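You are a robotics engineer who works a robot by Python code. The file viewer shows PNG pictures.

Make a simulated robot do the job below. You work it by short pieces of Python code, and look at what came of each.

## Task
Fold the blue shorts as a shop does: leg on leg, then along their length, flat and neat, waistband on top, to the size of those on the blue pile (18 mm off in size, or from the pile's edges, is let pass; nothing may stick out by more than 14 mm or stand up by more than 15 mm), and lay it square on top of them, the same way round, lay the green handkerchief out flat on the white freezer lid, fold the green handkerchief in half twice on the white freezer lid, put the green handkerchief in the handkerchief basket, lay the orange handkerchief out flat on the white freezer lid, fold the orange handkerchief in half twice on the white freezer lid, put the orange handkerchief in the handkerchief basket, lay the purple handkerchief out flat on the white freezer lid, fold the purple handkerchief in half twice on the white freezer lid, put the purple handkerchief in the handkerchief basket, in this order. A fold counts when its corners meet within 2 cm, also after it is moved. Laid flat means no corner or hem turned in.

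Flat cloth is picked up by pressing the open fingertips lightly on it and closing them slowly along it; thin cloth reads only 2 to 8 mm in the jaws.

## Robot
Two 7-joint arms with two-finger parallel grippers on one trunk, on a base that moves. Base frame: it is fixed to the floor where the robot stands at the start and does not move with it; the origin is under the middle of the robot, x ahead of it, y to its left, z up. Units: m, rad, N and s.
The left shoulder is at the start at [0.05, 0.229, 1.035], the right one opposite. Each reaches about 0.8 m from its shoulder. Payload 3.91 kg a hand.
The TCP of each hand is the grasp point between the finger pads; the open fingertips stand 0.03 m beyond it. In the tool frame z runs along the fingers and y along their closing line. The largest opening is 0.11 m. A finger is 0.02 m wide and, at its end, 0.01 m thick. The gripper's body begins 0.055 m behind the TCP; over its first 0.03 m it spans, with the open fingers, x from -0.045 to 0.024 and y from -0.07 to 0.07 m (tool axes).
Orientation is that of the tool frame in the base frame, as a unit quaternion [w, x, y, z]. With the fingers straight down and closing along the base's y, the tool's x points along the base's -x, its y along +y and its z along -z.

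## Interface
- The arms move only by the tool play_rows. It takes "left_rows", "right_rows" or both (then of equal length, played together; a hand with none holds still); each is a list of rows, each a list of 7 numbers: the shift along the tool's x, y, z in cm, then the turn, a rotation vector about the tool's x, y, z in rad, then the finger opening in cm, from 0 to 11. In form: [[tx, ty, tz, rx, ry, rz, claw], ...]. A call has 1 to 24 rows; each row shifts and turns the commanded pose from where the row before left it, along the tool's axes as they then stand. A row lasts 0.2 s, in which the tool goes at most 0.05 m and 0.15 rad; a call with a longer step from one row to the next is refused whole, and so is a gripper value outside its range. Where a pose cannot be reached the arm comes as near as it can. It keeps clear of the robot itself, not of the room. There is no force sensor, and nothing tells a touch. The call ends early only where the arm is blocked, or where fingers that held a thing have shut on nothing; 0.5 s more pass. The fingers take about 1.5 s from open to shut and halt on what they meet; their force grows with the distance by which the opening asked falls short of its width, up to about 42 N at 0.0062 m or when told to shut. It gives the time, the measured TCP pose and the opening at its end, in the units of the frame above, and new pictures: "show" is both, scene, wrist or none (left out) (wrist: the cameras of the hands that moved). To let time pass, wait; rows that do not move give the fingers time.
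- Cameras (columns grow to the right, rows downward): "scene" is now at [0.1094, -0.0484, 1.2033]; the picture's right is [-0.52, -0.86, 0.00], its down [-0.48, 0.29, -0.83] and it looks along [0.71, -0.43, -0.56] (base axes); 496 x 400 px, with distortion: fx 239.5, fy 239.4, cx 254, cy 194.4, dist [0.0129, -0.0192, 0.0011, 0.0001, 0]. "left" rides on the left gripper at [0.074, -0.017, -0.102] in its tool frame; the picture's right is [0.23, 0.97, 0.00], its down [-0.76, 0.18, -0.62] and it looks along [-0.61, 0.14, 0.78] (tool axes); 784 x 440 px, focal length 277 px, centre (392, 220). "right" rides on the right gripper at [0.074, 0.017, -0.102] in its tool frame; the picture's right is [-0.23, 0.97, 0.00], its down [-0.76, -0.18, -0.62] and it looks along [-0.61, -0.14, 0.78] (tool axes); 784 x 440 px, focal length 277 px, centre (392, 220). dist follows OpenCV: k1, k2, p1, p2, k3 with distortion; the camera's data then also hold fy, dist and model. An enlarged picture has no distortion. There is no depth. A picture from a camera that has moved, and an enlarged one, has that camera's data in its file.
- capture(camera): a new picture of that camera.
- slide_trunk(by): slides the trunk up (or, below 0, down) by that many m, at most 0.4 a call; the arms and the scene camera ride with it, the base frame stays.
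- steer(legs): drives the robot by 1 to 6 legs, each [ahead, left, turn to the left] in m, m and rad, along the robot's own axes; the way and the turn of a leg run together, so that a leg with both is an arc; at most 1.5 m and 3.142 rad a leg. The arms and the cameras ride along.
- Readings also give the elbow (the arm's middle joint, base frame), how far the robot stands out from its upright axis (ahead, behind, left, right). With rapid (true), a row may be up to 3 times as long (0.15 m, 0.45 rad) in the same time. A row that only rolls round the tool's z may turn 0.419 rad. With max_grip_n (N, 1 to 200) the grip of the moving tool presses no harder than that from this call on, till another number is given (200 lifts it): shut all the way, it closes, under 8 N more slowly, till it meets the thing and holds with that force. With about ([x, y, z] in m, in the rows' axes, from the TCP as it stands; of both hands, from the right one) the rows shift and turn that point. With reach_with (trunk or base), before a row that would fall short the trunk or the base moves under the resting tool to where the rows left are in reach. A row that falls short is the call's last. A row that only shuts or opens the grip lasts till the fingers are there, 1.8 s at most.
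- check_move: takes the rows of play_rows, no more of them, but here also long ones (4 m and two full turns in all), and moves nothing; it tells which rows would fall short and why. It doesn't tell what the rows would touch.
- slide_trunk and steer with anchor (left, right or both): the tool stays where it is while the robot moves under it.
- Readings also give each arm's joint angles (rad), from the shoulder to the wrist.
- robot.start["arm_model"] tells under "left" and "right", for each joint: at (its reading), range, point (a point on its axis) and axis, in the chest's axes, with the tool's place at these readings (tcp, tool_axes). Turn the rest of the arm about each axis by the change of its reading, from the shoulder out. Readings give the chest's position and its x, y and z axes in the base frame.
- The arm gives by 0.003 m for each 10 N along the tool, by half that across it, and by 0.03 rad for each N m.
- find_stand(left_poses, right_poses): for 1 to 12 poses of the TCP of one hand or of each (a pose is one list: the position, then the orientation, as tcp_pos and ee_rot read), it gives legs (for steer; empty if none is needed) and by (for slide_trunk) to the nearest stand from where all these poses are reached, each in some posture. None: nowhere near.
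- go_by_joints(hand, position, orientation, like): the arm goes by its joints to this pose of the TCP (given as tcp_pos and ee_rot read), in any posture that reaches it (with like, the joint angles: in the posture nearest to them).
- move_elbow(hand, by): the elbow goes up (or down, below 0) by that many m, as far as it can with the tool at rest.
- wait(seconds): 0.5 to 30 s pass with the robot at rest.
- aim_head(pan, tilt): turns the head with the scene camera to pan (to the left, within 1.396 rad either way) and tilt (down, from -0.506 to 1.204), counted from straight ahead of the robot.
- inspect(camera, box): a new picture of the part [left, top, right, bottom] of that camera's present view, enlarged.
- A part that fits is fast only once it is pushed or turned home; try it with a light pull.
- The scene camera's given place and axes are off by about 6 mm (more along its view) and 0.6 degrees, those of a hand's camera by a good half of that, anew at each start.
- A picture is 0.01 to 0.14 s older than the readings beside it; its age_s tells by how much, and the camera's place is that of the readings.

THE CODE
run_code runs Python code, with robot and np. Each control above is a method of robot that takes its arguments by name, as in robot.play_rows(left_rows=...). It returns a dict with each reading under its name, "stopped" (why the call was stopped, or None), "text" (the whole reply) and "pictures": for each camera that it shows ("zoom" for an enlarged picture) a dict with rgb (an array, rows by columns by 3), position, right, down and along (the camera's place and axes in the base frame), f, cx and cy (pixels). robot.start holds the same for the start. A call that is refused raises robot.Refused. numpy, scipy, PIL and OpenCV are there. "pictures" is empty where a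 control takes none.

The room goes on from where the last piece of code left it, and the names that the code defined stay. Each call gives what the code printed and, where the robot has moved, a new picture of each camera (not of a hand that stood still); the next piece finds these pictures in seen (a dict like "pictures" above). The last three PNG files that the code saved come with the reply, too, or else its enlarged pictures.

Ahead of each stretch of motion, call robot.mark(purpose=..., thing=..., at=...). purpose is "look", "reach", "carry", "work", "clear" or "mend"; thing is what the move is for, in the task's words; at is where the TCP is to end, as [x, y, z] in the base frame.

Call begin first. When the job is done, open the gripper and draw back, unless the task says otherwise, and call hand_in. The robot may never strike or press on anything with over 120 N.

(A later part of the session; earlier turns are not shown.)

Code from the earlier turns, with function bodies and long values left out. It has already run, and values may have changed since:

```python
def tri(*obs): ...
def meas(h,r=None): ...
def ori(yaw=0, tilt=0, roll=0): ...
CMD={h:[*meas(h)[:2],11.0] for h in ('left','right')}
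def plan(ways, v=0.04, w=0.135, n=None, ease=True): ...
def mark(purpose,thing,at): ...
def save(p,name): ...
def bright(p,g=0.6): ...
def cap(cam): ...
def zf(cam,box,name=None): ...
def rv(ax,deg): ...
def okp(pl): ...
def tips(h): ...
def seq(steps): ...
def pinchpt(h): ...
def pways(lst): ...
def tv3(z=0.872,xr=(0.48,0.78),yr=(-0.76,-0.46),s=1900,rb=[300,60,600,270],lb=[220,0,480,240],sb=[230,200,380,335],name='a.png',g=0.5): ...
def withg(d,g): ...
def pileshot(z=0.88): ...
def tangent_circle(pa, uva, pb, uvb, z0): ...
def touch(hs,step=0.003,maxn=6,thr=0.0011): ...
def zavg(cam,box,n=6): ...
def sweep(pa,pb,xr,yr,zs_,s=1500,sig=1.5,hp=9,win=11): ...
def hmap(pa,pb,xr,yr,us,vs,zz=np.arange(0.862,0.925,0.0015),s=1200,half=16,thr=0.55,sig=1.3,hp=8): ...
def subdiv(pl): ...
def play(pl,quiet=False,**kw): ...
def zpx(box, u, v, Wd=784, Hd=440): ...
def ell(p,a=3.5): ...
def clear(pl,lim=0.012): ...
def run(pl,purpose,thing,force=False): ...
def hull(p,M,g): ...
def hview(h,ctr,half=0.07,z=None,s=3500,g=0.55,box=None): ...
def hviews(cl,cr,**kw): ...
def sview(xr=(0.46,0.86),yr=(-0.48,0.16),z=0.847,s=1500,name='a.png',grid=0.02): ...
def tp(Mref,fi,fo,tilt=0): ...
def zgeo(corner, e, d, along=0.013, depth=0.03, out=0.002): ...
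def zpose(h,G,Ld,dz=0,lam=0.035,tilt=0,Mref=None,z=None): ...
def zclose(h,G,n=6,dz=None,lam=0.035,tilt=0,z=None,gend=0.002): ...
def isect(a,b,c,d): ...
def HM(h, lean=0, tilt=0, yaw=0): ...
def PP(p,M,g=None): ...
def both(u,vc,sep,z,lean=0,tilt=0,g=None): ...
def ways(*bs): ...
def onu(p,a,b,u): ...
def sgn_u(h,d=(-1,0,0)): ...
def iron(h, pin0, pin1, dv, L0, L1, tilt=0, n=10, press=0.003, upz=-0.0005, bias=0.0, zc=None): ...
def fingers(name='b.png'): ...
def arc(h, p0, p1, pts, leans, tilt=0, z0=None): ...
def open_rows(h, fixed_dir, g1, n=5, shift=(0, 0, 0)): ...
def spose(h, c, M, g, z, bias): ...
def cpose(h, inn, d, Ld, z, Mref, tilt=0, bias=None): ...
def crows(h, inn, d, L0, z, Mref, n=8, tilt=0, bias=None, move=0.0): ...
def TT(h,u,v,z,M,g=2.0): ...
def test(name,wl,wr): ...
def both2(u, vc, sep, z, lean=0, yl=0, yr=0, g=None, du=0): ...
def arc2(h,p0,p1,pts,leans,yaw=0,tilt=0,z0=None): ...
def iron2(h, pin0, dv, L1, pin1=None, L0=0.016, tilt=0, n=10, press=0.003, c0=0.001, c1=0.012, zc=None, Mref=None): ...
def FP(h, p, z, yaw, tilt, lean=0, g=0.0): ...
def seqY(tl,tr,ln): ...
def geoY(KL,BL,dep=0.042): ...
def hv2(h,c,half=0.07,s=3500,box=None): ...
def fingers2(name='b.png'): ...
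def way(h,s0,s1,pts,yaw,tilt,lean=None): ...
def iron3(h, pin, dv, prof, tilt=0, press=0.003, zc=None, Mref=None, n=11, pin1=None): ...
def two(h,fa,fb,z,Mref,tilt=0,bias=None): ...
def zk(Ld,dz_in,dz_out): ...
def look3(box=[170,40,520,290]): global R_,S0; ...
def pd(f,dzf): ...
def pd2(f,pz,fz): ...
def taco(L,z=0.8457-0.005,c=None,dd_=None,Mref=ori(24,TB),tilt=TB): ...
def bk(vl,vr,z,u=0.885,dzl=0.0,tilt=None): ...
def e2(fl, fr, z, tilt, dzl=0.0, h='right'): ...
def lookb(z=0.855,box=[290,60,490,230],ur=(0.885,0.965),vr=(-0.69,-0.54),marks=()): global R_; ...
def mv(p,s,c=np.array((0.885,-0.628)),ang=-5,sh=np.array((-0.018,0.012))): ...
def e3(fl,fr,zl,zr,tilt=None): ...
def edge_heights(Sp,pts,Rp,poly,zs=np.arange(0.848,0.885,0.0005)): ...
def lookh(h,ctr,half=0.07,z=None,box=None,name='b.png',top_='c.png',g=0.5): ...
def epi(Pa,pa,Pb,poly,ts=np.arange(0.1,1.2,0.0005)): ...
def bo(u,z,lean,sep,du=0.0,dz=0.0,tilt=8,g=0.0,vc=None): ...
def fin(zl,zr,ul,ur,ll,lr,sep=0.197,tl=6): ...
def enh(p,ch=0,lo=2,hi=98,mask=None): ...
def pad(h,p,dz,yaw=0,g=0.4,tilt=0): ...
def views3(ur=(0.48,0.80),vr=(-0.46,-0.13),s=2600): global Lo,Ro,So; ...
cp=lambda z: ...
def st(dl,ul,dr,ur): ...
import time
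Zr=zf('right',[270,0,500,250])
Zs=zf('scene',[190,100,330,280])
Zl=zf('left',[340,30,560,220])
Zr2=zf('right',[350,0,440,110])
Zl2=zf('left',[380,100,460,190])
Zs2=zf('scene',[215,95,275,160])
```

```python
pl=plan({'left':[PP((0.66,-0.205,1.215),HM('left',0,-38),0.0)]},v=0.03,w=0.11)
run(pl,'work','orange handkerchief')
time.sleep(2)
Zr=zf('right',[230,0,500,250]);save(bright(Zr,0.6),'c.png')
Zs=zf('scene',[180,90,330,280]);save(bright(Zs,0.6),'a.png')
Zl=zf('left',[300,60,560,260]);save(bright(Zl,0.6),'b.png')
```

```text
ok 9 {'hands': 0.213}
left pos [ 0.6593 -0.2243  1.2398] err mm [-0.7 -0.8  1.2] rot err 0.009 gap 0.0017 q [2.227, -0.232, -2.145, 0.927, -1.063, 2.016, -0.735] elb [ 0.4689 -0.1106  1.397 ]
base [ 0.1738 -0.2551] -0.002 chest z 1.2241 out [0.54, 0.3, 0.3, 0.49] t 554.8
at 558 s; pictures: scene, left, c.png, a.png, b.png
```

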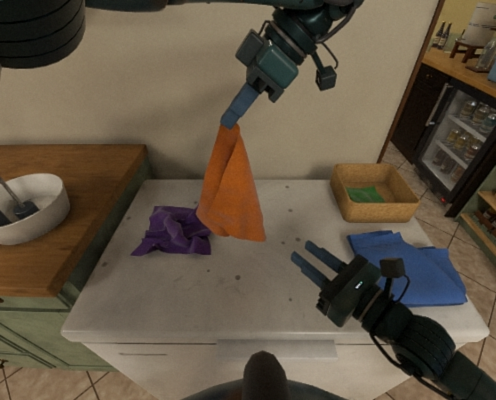

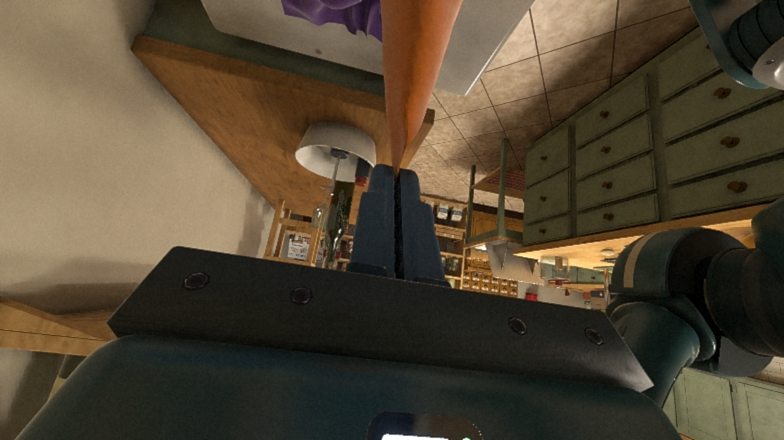

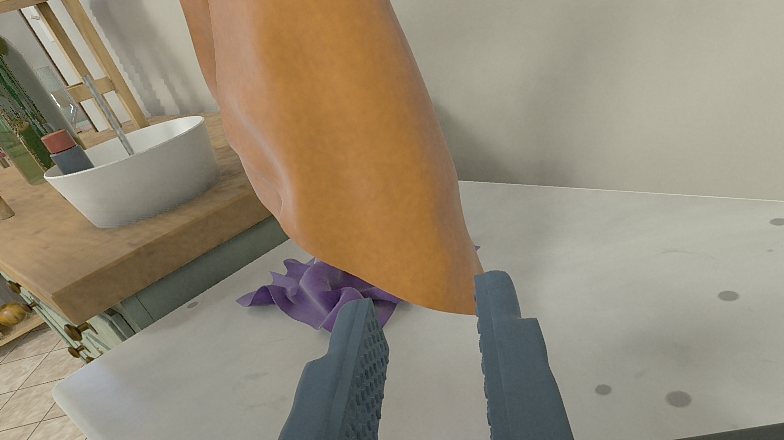

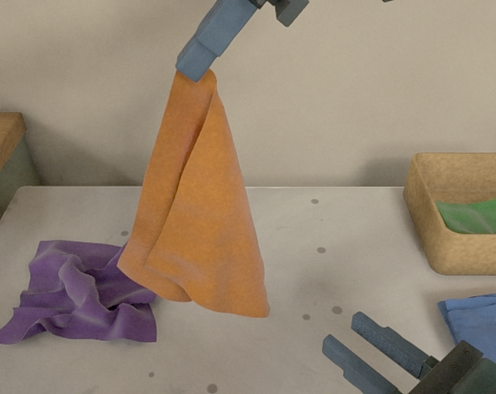

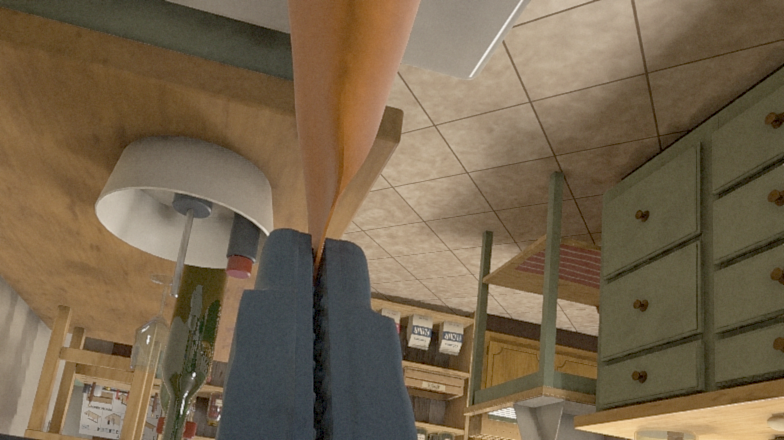

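```python
time.sleep(2)
Zr=zf('right',[250,0,400,150]);save(bright(Zr,0.6),'c.png')
Zs=zf('scene',[185,175,275,255]);save(bright(Zs,0.6),'a.png')
Zs2=zf('scene',[185,115,275,195]);save(bright(Zs2,0.6),'b.png')
```

```text
at 558 s; pictures: c.png, a.png, b.png
```

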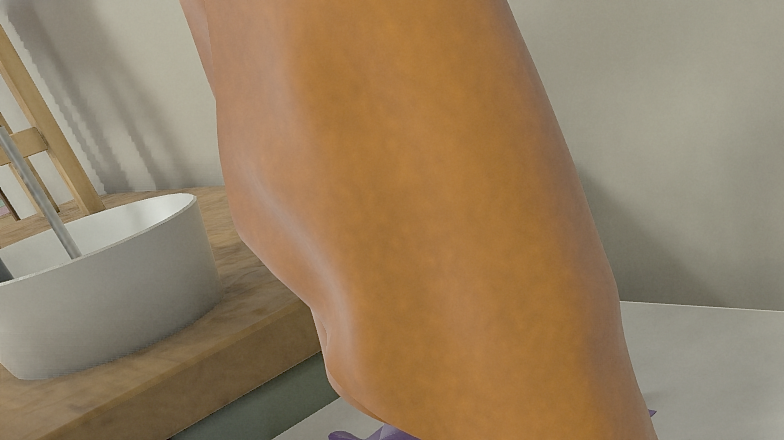

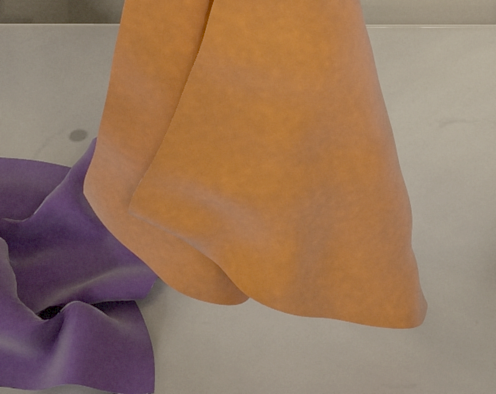

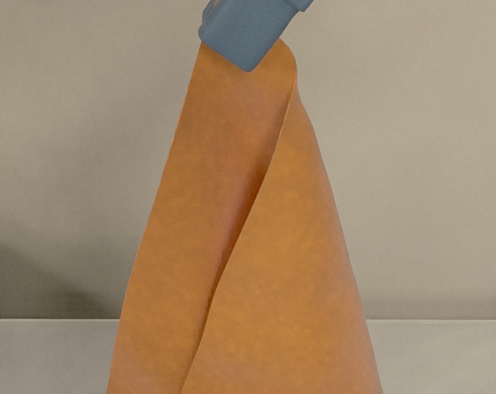

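```python
print(robot.start['arm_model']['left'][0].keys() if isinstance(robot.start['arm_model']['left'],list) else robot.start['arm_model']['left'].keys())
try:
    print([j['range'] for j in robot.start['arm_model']['left']['joints']])
except Exception as e: print(e)
for yw in (90,120):
  for tl in (-38,-28,-18):
    for (uu,vv) in ((0.63,-0.19),(0.6,-0.16)):
        pl=plan({'left':[PP(((0.66+uu)/2-0.005,(-0.205+vv)/2,1.213),HM('left',0,(tl-38)/2,yw/2),0.0),PP((uu,vv,1.21),HM('left',0,tl,yw),0.0)]},v=0.03,w=0.12);print(yw,tl,uu,vv,okp(pl)[:110],len(pl['left']))
```

```text
dict_keys(['at', 'range', 'point', 'axis', 'slides', 'tcp', 'tool_axes'])
'joints'
90 -38 0.63 -0.19 left hand would fall short: row 3, 4, 5, 6, 7, 8, 9, 10, 11, 12, 13, 14 (row 3: the arm would meet the robot's 14
90 -38 0.6 -0.16 left hand would fall short: row 4, 5, 6, 7, 8, 9, 10, 11, 12, 13 (row 4: the arm would meet the robot's body;  14
90 -28 0.63 -0.19 left hand would fall short: row 4, 5, 6, 7, 8, 9, 10, 11, 12, 13, 14 (row 4: the arm would meet the robot's bo 14
90 -28 0.6 -0.16 ok 14
90 -18 0.63 -0.19 ok 14
90 -18 0.6 -0.16 ok 14
120 -38 0.63 -0.19 left hand would fall short: row 3, 4, 5, 6, 7, 8, 9, 10, 11, 12, 13, 14, 15, 16, 17, 18 (row 3: the arm would  18
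120 -38 0.6 -0.16 left hand would fall short: row 4, 5, 6, 7, 8, 9, 10, 11, 12, 13, 14, 15, 16, 17, 18 (row 4: the arm would mee 18
120 -28 0.63 -0.19 left hand would fall short: row 4, 5, 6, 7, 8, 9, 10, 11, 12, 13, 14, 15, 16, 17, 18 (row 4: the arm would mee 18
120 -28 0.6 -0.16 left hand would fall short: row 5, 6, 7, 8, 10 (row 5: joint 3, 6 at its end (1 is at the shoulder); short by  18
120 -18 0.63 -0.19 left hand would fall short: row 5, 7 (row 5: joint 3, 6 at its end (1 is at the shoulder); short by 0.001 m an 18
120 -18 0.6 -0.16 ok 18
at 558 s; pictures: scene
```

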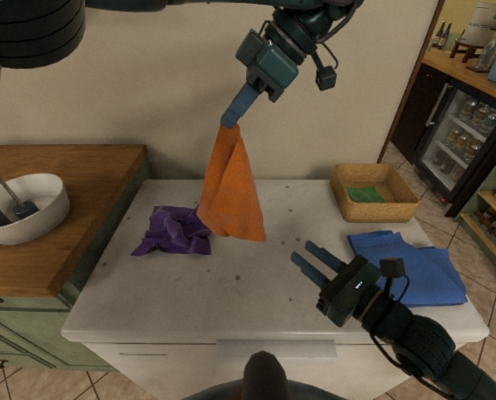

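```python
for yw in (120,135):
  for tl in (-22,-15):
    for (uu,vv) in ((0.63,-0.16),(0.645,-0.15),(0.62,-0.18)):
        pl=plan({'left':[PP((0.64,(-0.205+vv)/2,1.212),HM('left',0,tl-2,yw*0.3),0.0),PP((uu,vv,1.205),HM('left',0,tl,yw),0.0)]},v=0.03,w=0.12);print(yw,tl,uu,vv,okp(pl)[:110],len(pl['left']))
for az in (25,40,55):
    pl=plan({'right':[PP((0.575,-0.20,0.975),ori(az,86),3.0)]});print(az,okp(pl))
```

```text
120 -22 0.63 -0.16 ok 18
120 -22 0.645 -0.15 ok 18
120 -22 0.62 -0.18 ok 18
120 -15 0.63 -0.16 ok 19
120 -15 0.645 -0.15 ok 19
120 -15 0.62 -0.18 ok 19
135 -22 0.63 -0.16 ok 20
135 -22 0.645 -0.15 ok 20
135 -22 0.62 -0.18 ok 20
135 -15 0.63 -0.16 ok 21
135 -15 0.645 -0.15 ok 21
135 -15 0.62 -0.18 ok 21
25 right hand would fall short: row 2, 3, 4 (row 2: the arm would meet the robot's body; short by 0.006 m and 0.017 rad; another posture of the arm reach
40 right hand would fall short: row 4 (row 4: the arm would meet the robot's body; short by 0.023 m and 0.0 rad; another posture of the arm reaches the l
55 ok
at 558 s; pictures: scene
```

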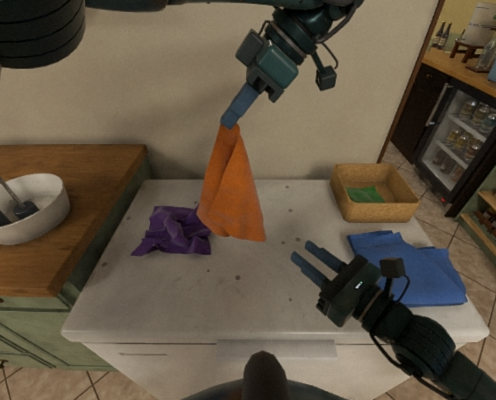

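```python
for (uu,vv) in ((0.64,-0.205),(0.635,-0.19),(0.63,-0.18)):
    pl=plan({'left':[PP((0.64,(-0.205+vv)/2+0.008,1.215),HM('left',0,-22,42),0.0),PP((uu,vv,1.215),HM('left',0,-22,140),0.0)]},v=0.03,w=0.12);o=okp(pl);print(uu,vv,o)
    if o=='ok': break
run(pl,'work','orange handkerchief')
time.sleep(2.4)
Zr=zf('right',[200,0,500,250]);save(bright(Zr,0.6),'c.png')
Zs=zf('scene',[170,110,320,290]);save(bright(Zs,0.6),'a.png')
```

```text
0.64 -0.205 ok
ok 21 {'hands': 0.221}
left pos [ 0.6471 -0.1971  1.2437] err mm [-0.2 -0.7  0.9] rot err 0.005 gap 0.0017 q [2.309, 0.271, -2.178, 1.23, -0.408, 1.527, 1.578] elb [0.4581 0.0444 1.4189]
base [ 0.1739 -0.255 ] -0.002 chest z 1.2231 out [0.57, 0.3, 0.37, 0.49] t 562.5
at 564 s; pictures: scene, left, c.png, a.png
```

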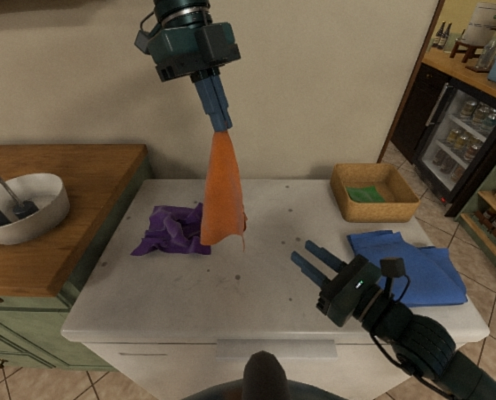

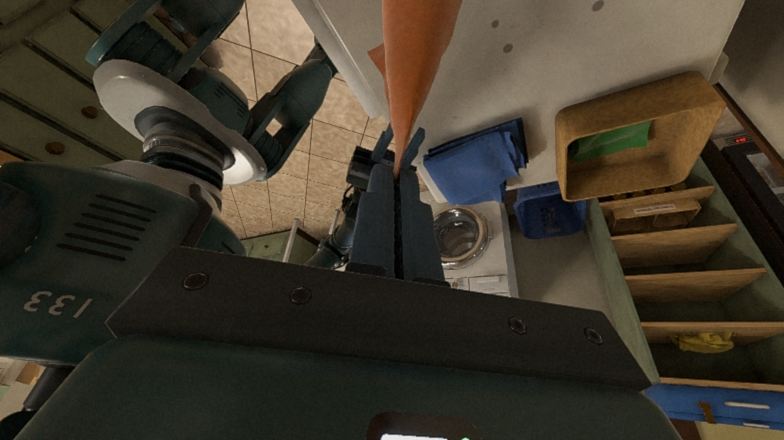

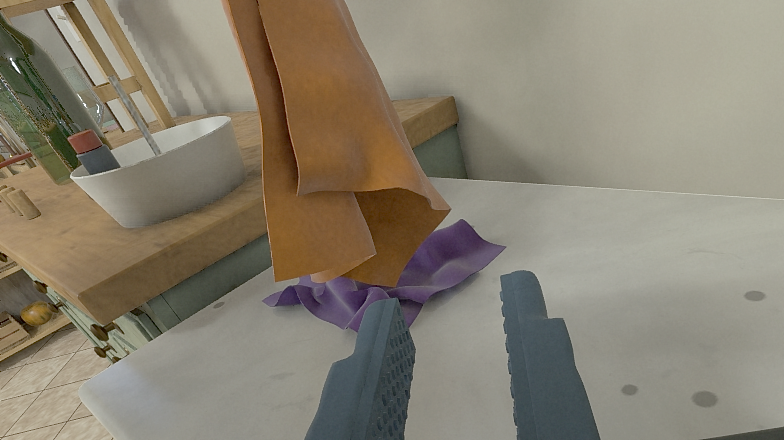

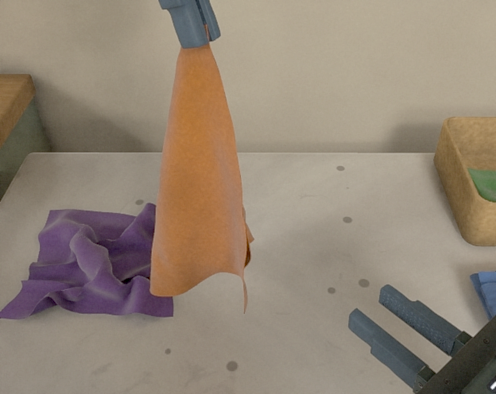

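```python
time.sleep(2.4)
Zr=zf('right',[250,30,430,190]);save(bright(Zr,0.6),'c.png')
Zs=zf('scene',[200,190,280,270]);save(bright(Zs,0.6),'a.png')
Zl=zf('left',[330,0,480,130]);save(bright(Zl,0.6),'b.png')
```

```text
at 564 s; pictures: c.png, a.png, b.png
```

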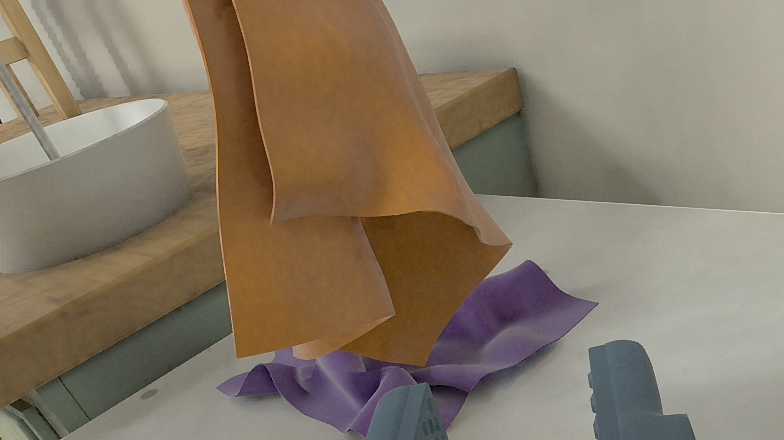

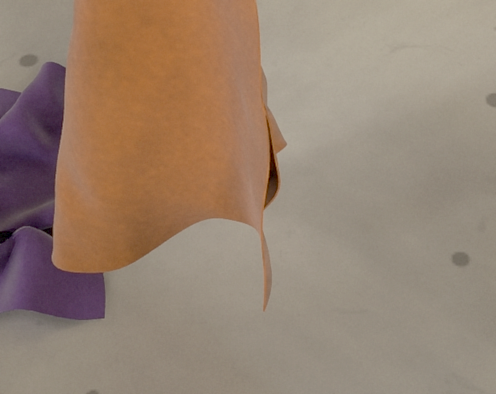

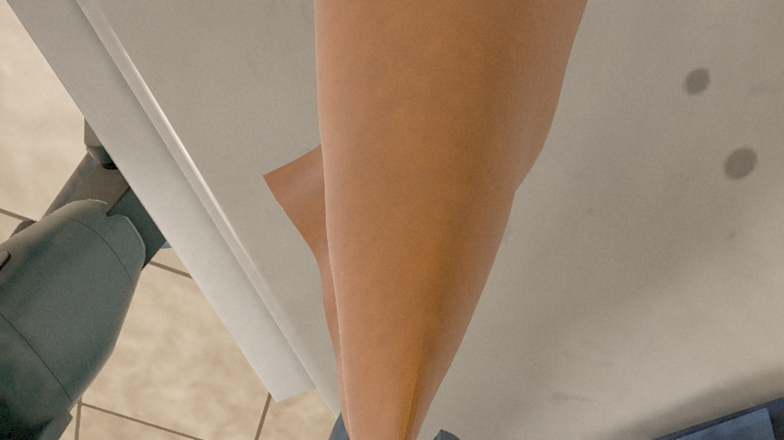

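```python
print('FR',tri((Zr,237,358),(Zl,263,176)),tri((Zr,237,358),(Zs,265,311)),tri((Zr,237,358),(Zl,263,176),(Zs,265,311)))
polyS=[(265,311),(264,270),(262,232),(240,222),(215,219),(180,232),(140,258),(100,272),(60,270)]
for q in [(290,347),(340,333),(394,315)]: print('hem',epi(Zr,q,Zs,polyS))
polyL=[(263,176),(290,215),(318,260),(325,320),(340,400)]
for q in [(232,320),(224,260),(217,200),(215,120)]: print('edge',epi(Zr,q,Zl,polyL))
polyL=[(263,176),(290,163),(321,147)]
for q in [(260,353),(290,347)]: print('hemL',epi(Zr,q,Zl,polyL))
polyS2=[(262,100),(270,150),(275,185),(265,210),(280,190)]
print('NL',epi(Zr,(272,222),Zs,polyS2))
```

```text
FR (array([ 0.57  , -0.2336,  0.9857]), [0.001, 0.001]) (array([ 0.5713, -0.2317,  0.9843]), [0.0005, 0.0005]) (array([ 0.5701, -0.2327,  0.9856]), [0.0013, 0.001, 0.001])
hem (array([ 0.5881, -0.2307,  0.9781]), np.float64(0.0))
hem (array([ 0.6325, -0.1821,  0.9487]), np.float64(0.0))
hem (array([ 0.6356, -0.2171,  0.9601]), np.float64(0.0))
edge (array([ 0.574 , -0.2362,  0.9959]), np.float64(0.1))
edge (array([ 0.5802, -0.2357,  1.0098]), np.float64(0.1))
edge (array([ 0.5861, -0.2357,  1.0229]), np.float64(0.1))
edge (array([ 0.5933, -0.2392,  1.0393]), np.float64(0.1))
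hemL (array([ 0.5774, -0.2343,  0.9832]), np.float64(0.7))
hemL (array([ 0.5858, -0.2357,  0.9804]), np.float64(0.2))
NL (array([ 0.5997, -0.2316,  1.0108]), np.float64(1.0))
at 564 s; pictures: none, as the robot has not moved
```

```python
for (du,dv) in ((0,0),(0.015,-0.04),(0.02,-0.08)):
  for az in (15,25,35,45):
    M=ori(az,80);c=np.array([0.570+du,-0.233+dv,0.9905])
    pl=plan({'right':[PP(c-0.035*M[:,2],M,3.0),PP(c+0.013*M[:,2],M,3.0)]});print(du,dv,az,okp(pl)[:100])
for yw,uu,vv in ((175,0.65,-0.23),(170,0.655,-0.25),(165,0.66,-0.27)):
    pl=plan({'left':[PP((uu,vv,1.215),HM('left',0,-22,yw),0.0)]},v=0.02,w=0.1);print(yw,uu,vv,okp(pl))
```

```text
0 0 15 right hand would fall short: row 2, 3, 4, 5 (row 2: the arm would meet the robot's body; short by 0.
0 0 25 right hand would fall short: row 2, 3, 4, 5 (row 2: the arm would meet the robot's body; short by 0.
0 0 35 right hand would fall short: row 2, 3, 4 (row 2: the arm would meet the robot's body; short by 0.004
0 0 45 ok
0.015 -0.04 15 right hand would fall short: row 2, 3, 4, 5 (row 2: the arm would meet the robot's body; short by 0.
0.015 -0.04 25 right hand would fall short: row 2, 3, 4 (row 2: the arm would meet the robot's body; short by 0.009
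0.015 -0.04 35 ok
0.015 -0.04 45 ok
0.02 -0.08 15 right hand would fall short: row 3, 4, 5 (row 3: the arm would meet the robot's body; short by 0.008
0.02 -0.08 25 right hand would fall short: row 3, 4 (row 3: the arm would meet the robot's body; short by 0.005 m 
0.02 -0.08 35 ok
0.02 -0.08 45 ok
175 0.65 -0.23 ok
170 0.655 -0.25 ok
165 0.66 -0.27 ok
at 564 s; pictures: scene
```

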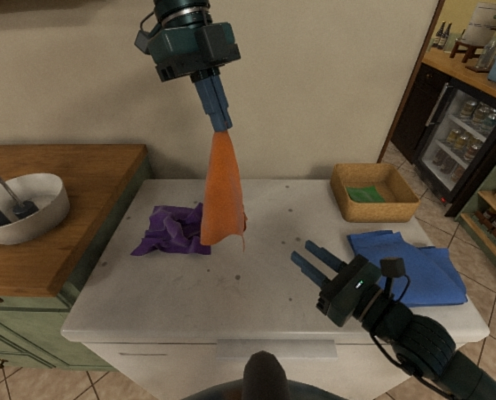

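```python
pl=plan({'left':[PP((0.655,-0.225,1.215),HM('left',0,-22,175),0.0)]},v=0.02,w=0.085)
run(pl,'work','orange handkerchief')
time.sleep(2.4)
```

```text
ok 8 {'hands': 0.276}
left pos [ 0.6558 -0.2138  1.2441] err mm [-0.2 -0.   1.3] rot err 0.008 gap 0.0017 q [2.396, 0.309, -2.213, 1.388, -0.438, 1.244, 2.19] elb [0.4389 0.0569 1.4349]
base [ 0.1739 -0.255 ] -0.002 chest z 1.2228 out [0.54, 0.3, 0.38, 0.49] t 566.0
at 566 s; pictures: scene, left
```

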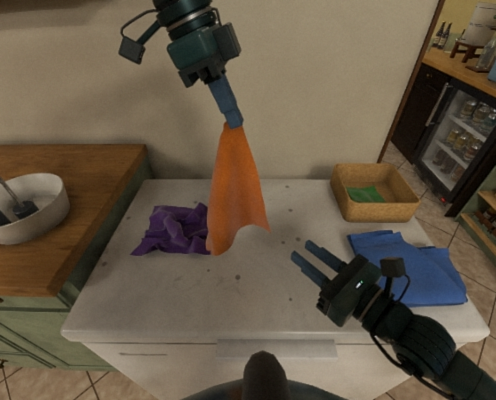

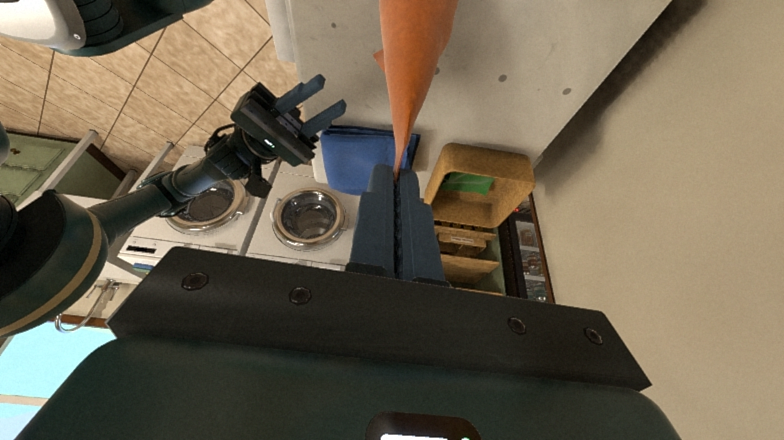

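```python
time.sleep(2.4)
Zr=zf('right',[290,20,490,200]);save(bright(Zr,0.6),'c.png')
Zs=zf('scene',[225,190,305,270]);save(bright(Zs,0.6),'a.png')
Zl=zf('left',[330,0,480,130]);save(bright(Zl,0.6),'b.png')
```

```text
at 566 s; pictures: c.png, a.png, b.png
```

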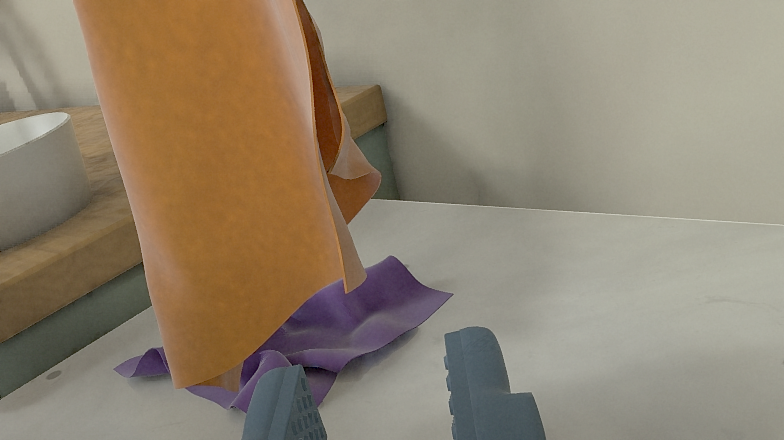

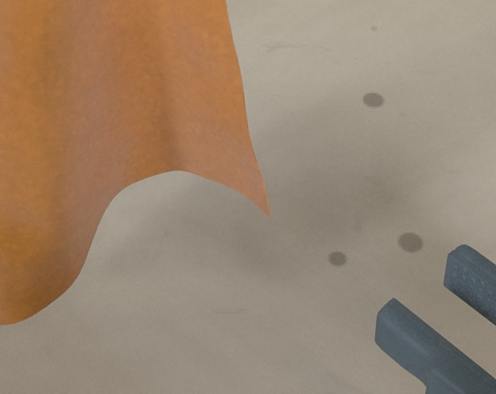

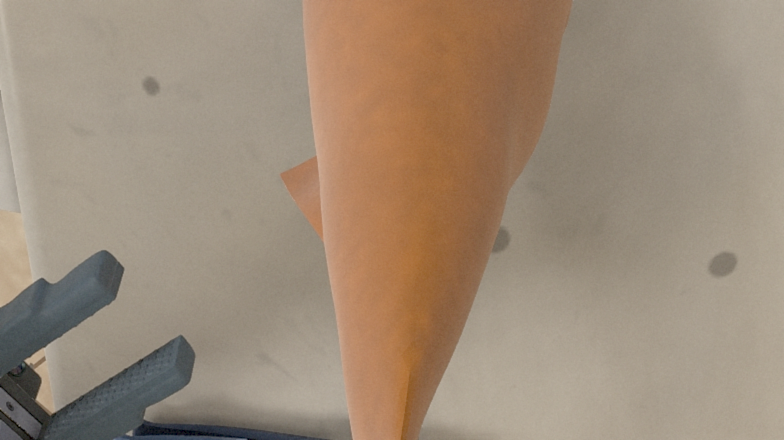

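```python
X,e=tri((Zr,346,294),(Zs,270,216),(Zl,280,175));print(X,e,tri((Zr,346,294),(Zs,270,216)),tri((Zr,346,294),(Zl,280,175)))
print('hem',epi(Zr,(365,279),Zs,[(270,216),(240,192),(200,175),(175,171)]),epi(Zr,(356,286),Zs,[(270,216),(240,192),(200,175),(175,171)]))
print('edge',epi(Zr,(340,250),Zs,[(270,216),(262,180),(250,140),(243,90)]),epi(Zr,(326,190),Zs,[(270,216),(262,180),(250,140),(243,90),(230,20)]))
print('NL',epi(Zr,(329,173),Zs,[(240,60),(235,100),(230,150)]))
```

```text
[ 0.6181 -0.2853  0.9848] [0.0012, 0.0004, 0.0013] (array([ 0.6176, -0.2848,  0.9846]), [0.0005, 0.0005]) (array([ 0.6179, -0.2857,  0.9848]), [0.0012, 0.0012])
hem (array([ 0.6356, -0.2743,  0.9783]), np.float64(0.0)) (array([ 0.6257, -0.2803,  0.9818]), np.float64(0.2))
edge (array([ 0.6217, -0.2826,  0.9959]), np.float64(0.4)) (array([ 0.6266, -0.2785,  1.0112]), np.float64(0.3))
NL (array([ 0.6385, -0.2683,  1.011 ]), np.float64(0.2))
at 566 s; pictures: none, as the robot has not moved
```

```python
M=ori(34,82);c=np.array([0.618,-0.2852,0.9848])+0.004*M[:,0]
pl=plan({'right':[PP(c-0.018*M[:,2],M,2.8),PP(c+0.016*M[:,2],M,2.2)]},v=0.02,n=5)
run(pl,'reach','orange handkerchief')
Zr=zf('right',[310,70,490,220]);save(bright(Zr,0.6),'c.png')
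Zs=zf('scene',[240,200,310,260]);save(bright(Zs,0.6),'a.png')
```

```text
ok 5 {'hands': 0.202}
right pos [ 0.6072 -0.2931  0.9918] err mm [ 0.2 -0.4  1.1] rot err 0.007 gap 0.0217 q [-0.152, 0.161, -0.398, 2.185, -2.777, 0.564, -0.253] elb [ 0.1961 -0.5217  0.917 ]
base [ 0.1739 -0.255 ] -0.002 chest z 1.223 out [0.54, 0.3, 0.38, 0.33] t 567.8
at 568 s; pictures: scene, right, c.png, a.png
```

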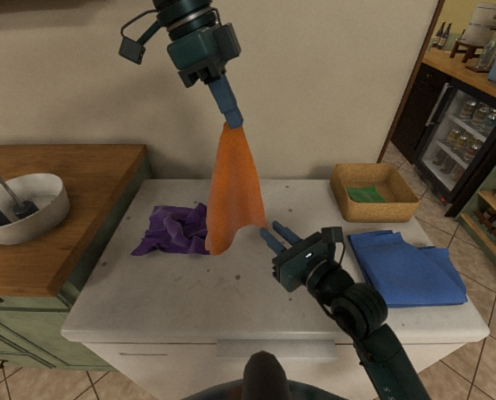

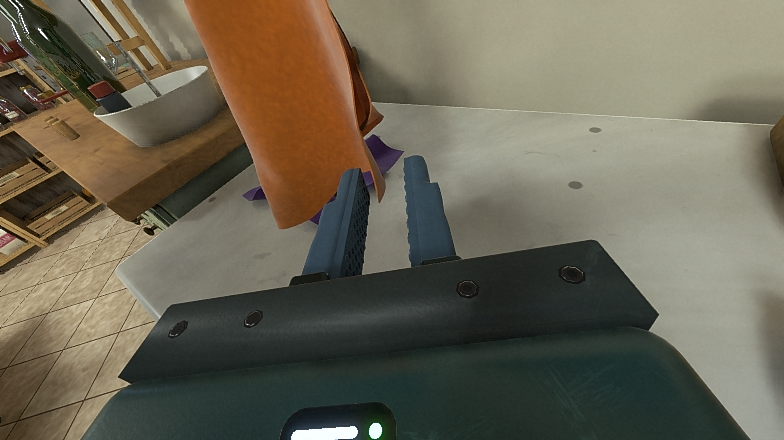

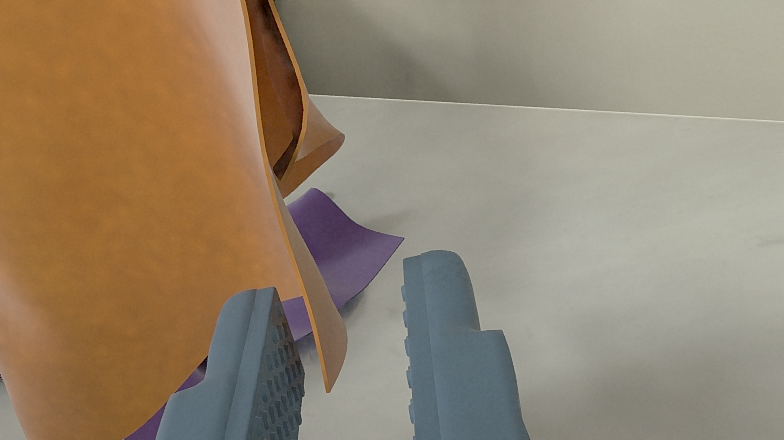

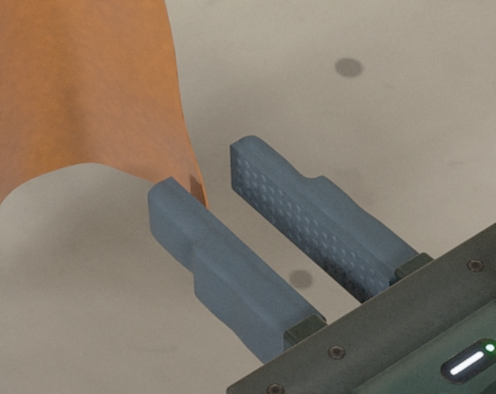

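```python
p,M,g=meas('right');X,e=epi(Zr,(329,393),Zs,[(206,206),(212,225),(220,250)]);print(X,e,M.T@(X-p))
M=CMD['right'][1];pq=CMD['right'][0]+0.002*M[:,2]-0.002*M[:,1]
mark('reach','orange handkerchief',pq)
play({'right':[(pq,M,1.5),(pq,M,0.0)]})
Zr=zf('right',[310,70,490,220]);save(bright(Zr,0.6),'c.png')
Zs=zf('scene',[240,200,310,260]);save(bright(Zs,0.6),'a.png')
```

```text
[ 0.6134 -0.2847  0.9892] 0.0 [-0.0012 -0.0035  0.0101]
right pos [ 0.6071 -0.2906  0.9913] err mm [-0.4 -0.7  0.9] rot err 0.009 gap 0.0014 q [-0.161, 0.133, -0.389, 2.18, -2.759, 0.569, -0.297] elb [ 0.193  -0.5129  0.9159]
base [ 0.1739 -0.255 ] -0.002 chest z 1.2235 out [0.54, 0.3, 0.38, 0.32] t 568.6
at 569 s; pictures: scene, right, c.png, a.png
```

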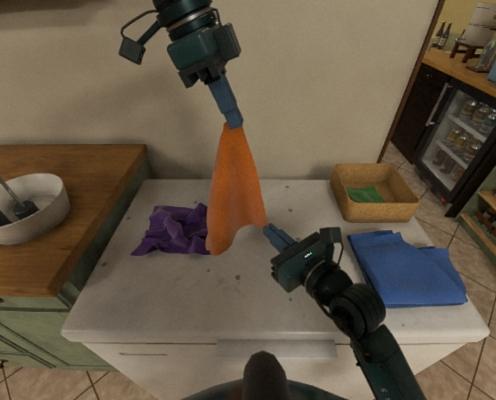

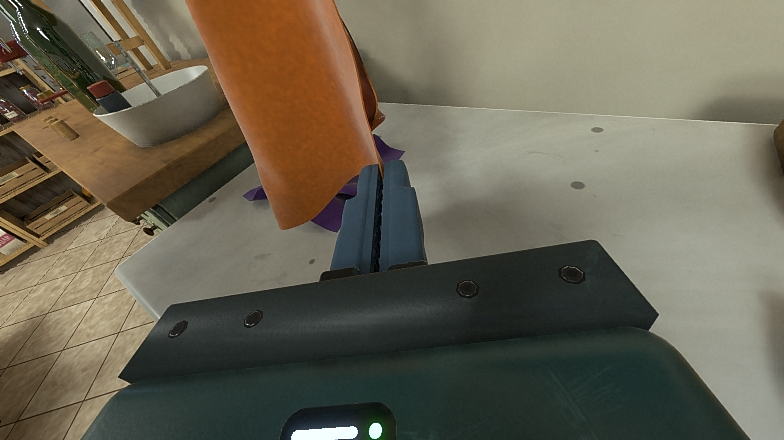

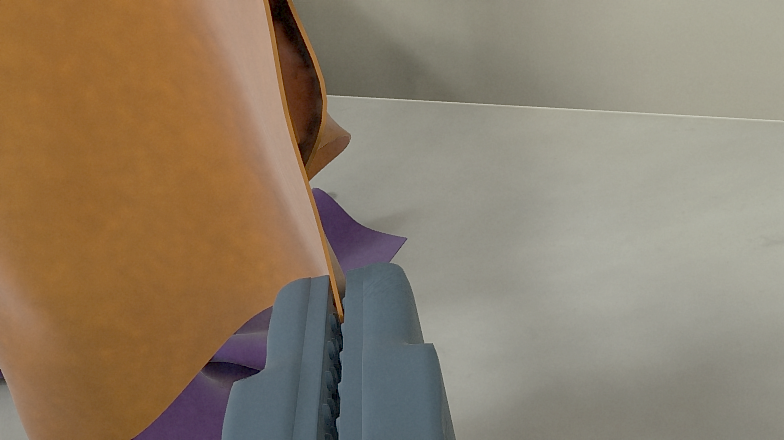

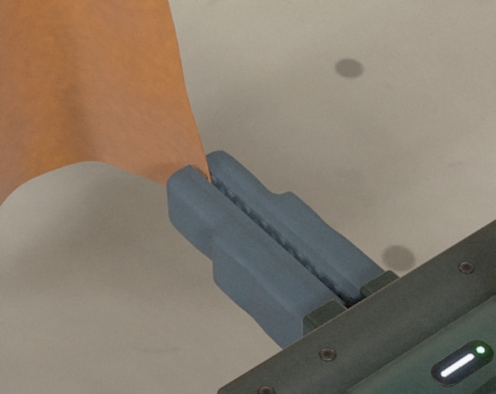

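```python
def LM(lean,inn,yaw=0): return rv([0,0,1],yaw)@rv([0,1,0],-lean)@rv([1,0,0],-inn)@ori(0,0)
w={'left':[PP((0.69,-0.215,1.205),LM(4,24,50),0.0),PP((0.74,-0.205,1.175),LM(12,27,22),0.0),PP((0.785,-0.202,1.14),LM(22,30,0),0.0)],
   'right':[PP((0.675,-0.345,1.035),HM('right',38,45),0.0),PP((0.735,-0.40,1.095),HM('right',33,24),0.0),PP((0.79,-0.42,1.135),HM('right',28,9),0.0)]}
pl=plan(w,v=0.03,w=0.12);print(okp(pl),clear(pl),len(pl['left']))
for a,b in zip(pl['left'],pl['right']):
    ta=a[0]+0.03*a[1][:,2];tb=b[0]+0.03*b[1][:,2];print(np.round(ta,3),np.round(tb,3),round(np.linalg.norm(ta-tb),3),np.round(b[1][:,2],2),np.round(b[1][:,1],2))
```

```text
ok {'hands': 0.113} 18
[ 0.656 -0.224  1.215] [ 0.632 -0.277  0.986] 0.236 [ 0.79  0.59 -0.16] [ 0.6  -0.8   0.07]
[ 0.657 -0.224  1.214] [ 0.633 -0.281  0.987] 0.235 [ 0.76  0.62 -0.19] [ 0.65 -0.75  0.14]
[ 0.659 -0.223  1.214] [ 0.635 -0.287  0.99 ] 0.234 [ 0.72  0.65 -0.22] [ 0.69 -0.69  0.22]
[ 0.662 -0.222  1.213] [ 0.638 -0.293  0.994] 0.232 [ 0.68  0.68 -0.26] [ 0.73 -0.62  0.29]
[ 0.666 -0.221  1.212] [ 0.642 -0.3    0.998] 0.229 [ 0.64  0.71 -0.3 ] [ 0.76 -0.54  0.37]
[ 0.67  -0.22   1.211] [ 0.648 -0.308  1.005] 0.225 [ 0.6   0.72 -0.35] [ 0.79 -0.44  0.44]
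[ 0.674 -0.218  1.209] [ 0.654 -0.317  1.012] 0.222 [ 0.55  0.73 -0.4 ] [ 0.8  -0.33  0.5 ]
[ 0.68  -0.217  1.208] [ 0.661 -0.327  1.02 ] 0.218 [ 0.51  0.73 -0.46] [ 0.81 -0.21  0.55]
[ 0.686 -0.216  1.206] [ 0.669 -0.337  1.029] 0.216 [ 0.46  0.72 -0.52] [ 0.8  -0.09  0.59]
[ 0.692 -0.215  1.204] [ 0.678 -0.349  1.038] 0.214 [ 0.44  0.69 -0.58] [0.79 0.   0.61]
[ 0.702 -0.213  1.199] [ 0.691 -0.364  1.051] 0.211 [ 0.46  0.62 -0.63] [0.81 0.   0.59]
[ 0.716 -0.21   1.191] [ 0.707 -0.379  1.068] 0.209 [ 0.48  0.54 -0.69] [0.82 0.   0.58]
[ 0.73  -0.207  1.182] [ 0.723 -0.393  1.084] 0.21 [ 0.49  0.47 -0.73] [0.83 0.   0.56]
[ 0.743 -0.205  1.173] [ 0.738 -0.402  1.098] 0.211 [ 0.5   0.39 -0.77] [0.84 0.   0.54]
[ 0.755 -0.204  1.165] [ 0.752 -0.408  1.109] 0.212 [ 0.49  0.33 -0.81] [0.85 0.   0.52]
[ 0.766 -0.203  1.156] [ 0.766 -0.414  1.119] 0.214 [ 0.48  0.27 -0.83] [0.86 0.   0.5 ]
[ 0.776 -0.202  1.148] [ 0.778 -0.418  1.128] 0.216 [ 0.47  0.21 -0.86] [0.87 0.   0.49]
[ 0.785 -0.202  1.14 ] [ 0.79  -0.42   1.135] 0.218 [ 0.46  0.16 -0.87] [ 0.88 -0.    0.47]
at 569 s; pictures: scene
```

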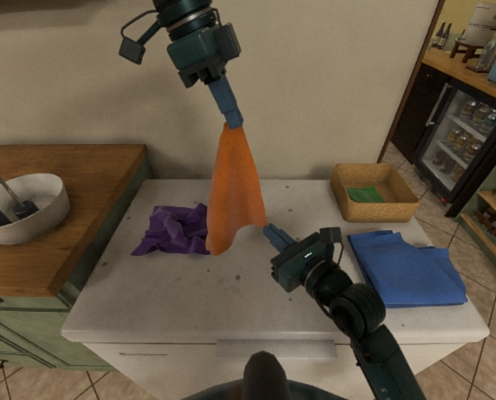

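```python
w['right']=[PP((0.675,-0.345,1.035),rv([0,1,0],-10)@ori(60,54),0.0),PP((0.735,-0.40,1.095),rv([0,1,0],-20)@ori(80,28),0.0),PP((0.79,-0.42,1.135),HM('right',28,9),0.0)]
pl=plan(w,v=0.03,w=0.12)
run(pl,'work','orange handkerchief')
time.sleep(2)
Zs=zf('scene',[190,90,390,270]);save(bright(Zs,0.6),'a.png')
fingers2()
```

```text
ok 15 {'hands': 0.117}
left pos [ 0.774  -0.1871  1.1651] err mm [-1.3 -0.1  1. ] rot err 0.003 gap 0.0017 q [2.012, 0.482, -1.977, 1.354, -0.981, 0.86, 0.604] elb [0.4857 0.105  1.337 ]
right pos [ 0.7759 -0.4243  1.1619] err mm [-0.2  0.4  0.7] rot err 0.003 gap 0.0014 q [1.304, 0.504, -0.792, 1.491, -2.135, 1.702, -0.909] elb [ 0.4965 -0.6177  1.1632]
base [ 0.1739 -0.255 ] -0.002 chest z 1.223 out [0.66, 0.3, 0.43, 0.44] t 572.6
at 575 s; pictures: scene, right, left, a.png, b.png
```

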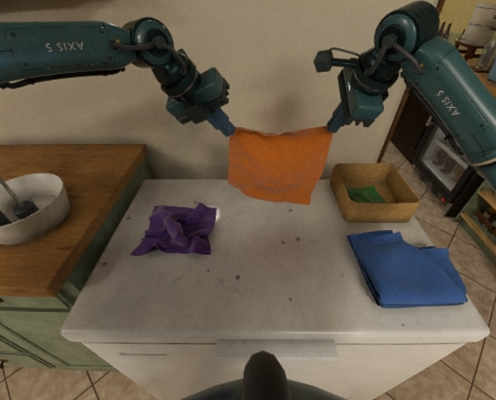

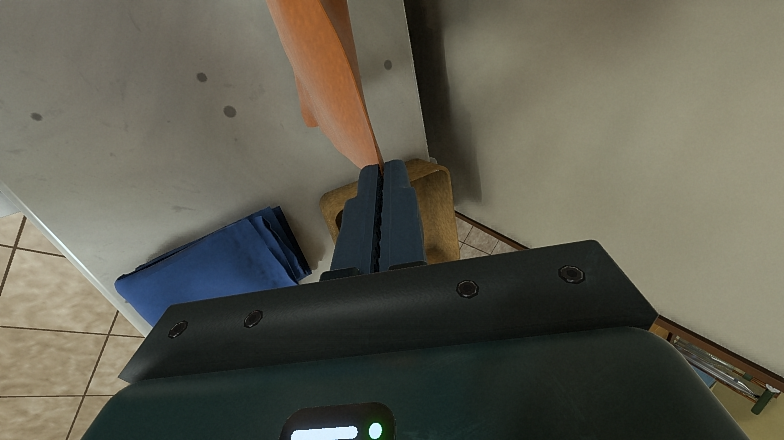

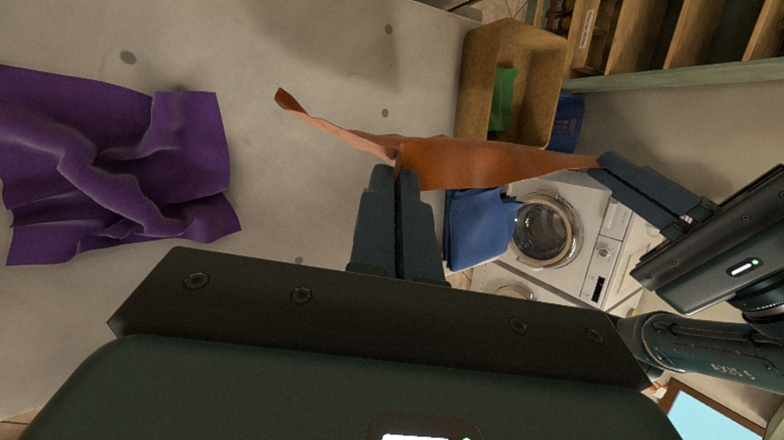

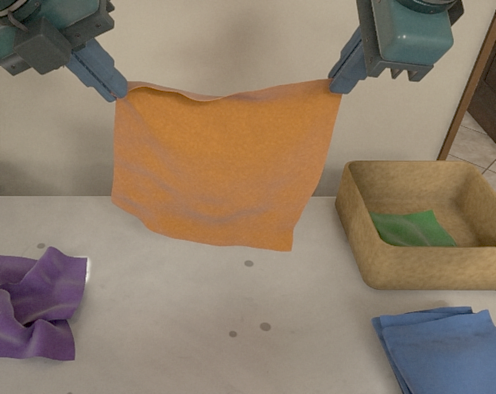

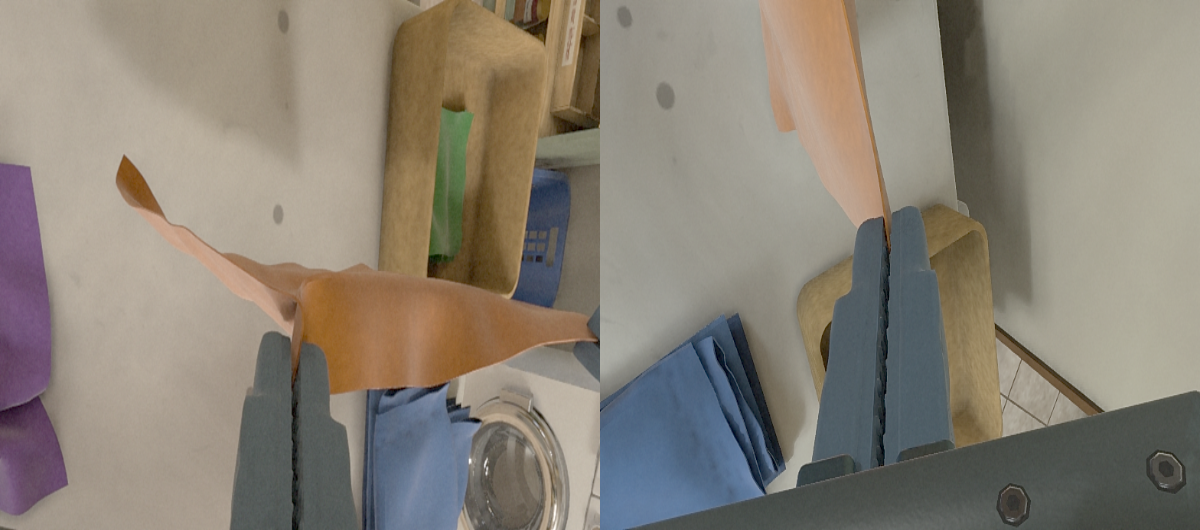

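```python
Pl=cap('left');Pr=cap('right')
print('BL',tri((Pl,280,88),(Zs,112,203)),'BR',tri((Pr,308,126),(Zs,292,251)))
def bo2(u,z,lean,sep,ll=None,inn=30,vc=-0.313,dz=0.0,du=-0.007,tl=9):
    return {'left':PP((u+du,vc+sep/2,z+0.0065+dz),LM(lean*0.7 if ll is None else ll,inn),0.0),'right':PP((u,vc-sep/2,z),HM('right',lean,tl),0.0)}
ws=ways(bo2(0.80,1.075,28,0.222),bo2(0.735,1.0,28,0.223),bo2(0.642,0.93,28,0.224,ll=10),bo2(0.585,0.885,30,0.225,ll=3),bo2(0.552,0.859,32,0.226,ll=0,inn=34))
pl=plan(ws,v=0.028,w=0.12);print(okp(pl),clear(pl),len(pl['left']))
```

```text
BL (array([ 0.8417, -0.1835,  0.9484]), [0.0063, 0.0063]) BR (array([ 0.7923, -0.4115,  0.9039]), [0.0032, 0.0032])
ok {'hands': 0.118} 15
at 575 s; pictures: scene
```

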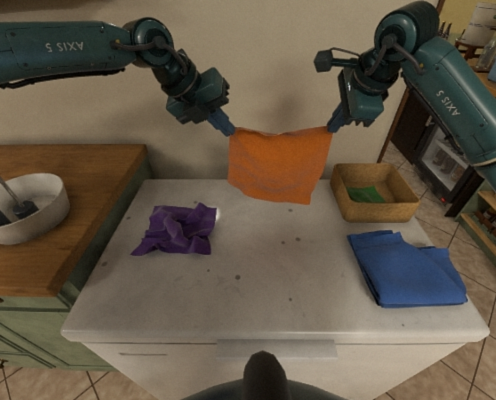

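```python
ws=ways(bo2(0.80,1.092,28,0.221),bo2(0.742,1.012,28,0.223),bo2(0.645,0.935,28,0.224,ll=10),bo2(0.583,0.888,30,0.225,ll=3),bo2(0.549,0.858,32,0.226,ll=0,inn=34))
pl=plan(ws,v=0.028,w=0.12)
run(pl,'work','orange handkerchief')
So=sview(xr=(0.48,0.82),yr=(-0.48,-0.13),s=2400);fingers2()
```

```text
ok 15 {'hands': 0.118}
left pos [ 0.5403 -0.1822  0.8913] err mm [-1.7  1.1  1.9] rot err 0.007 gap 0.0017 q [1.555, 0.717, -2.164, 2.002, -1.616, 0.468, 1.185] elb [0.4707 0.1687 1.2078]
right pos [ 0.5335 -0.4306  0.8835] err mm [0.2 0.1 0.4] rot err 0.003 gap 0.0014 q [0.309, 0.965, -0.953, 2.332, -2.805, 1.23, -0.422] elb [ 0.2925 -0.725   1.0449]
base [ 0.1739 -0.255 ] -0.002 chest z 1.2226 out [0.46, 0.3, 0.49, 0.54] t 578.1
at 578 s; pictures: scene, right, left, a.png, b.png
```

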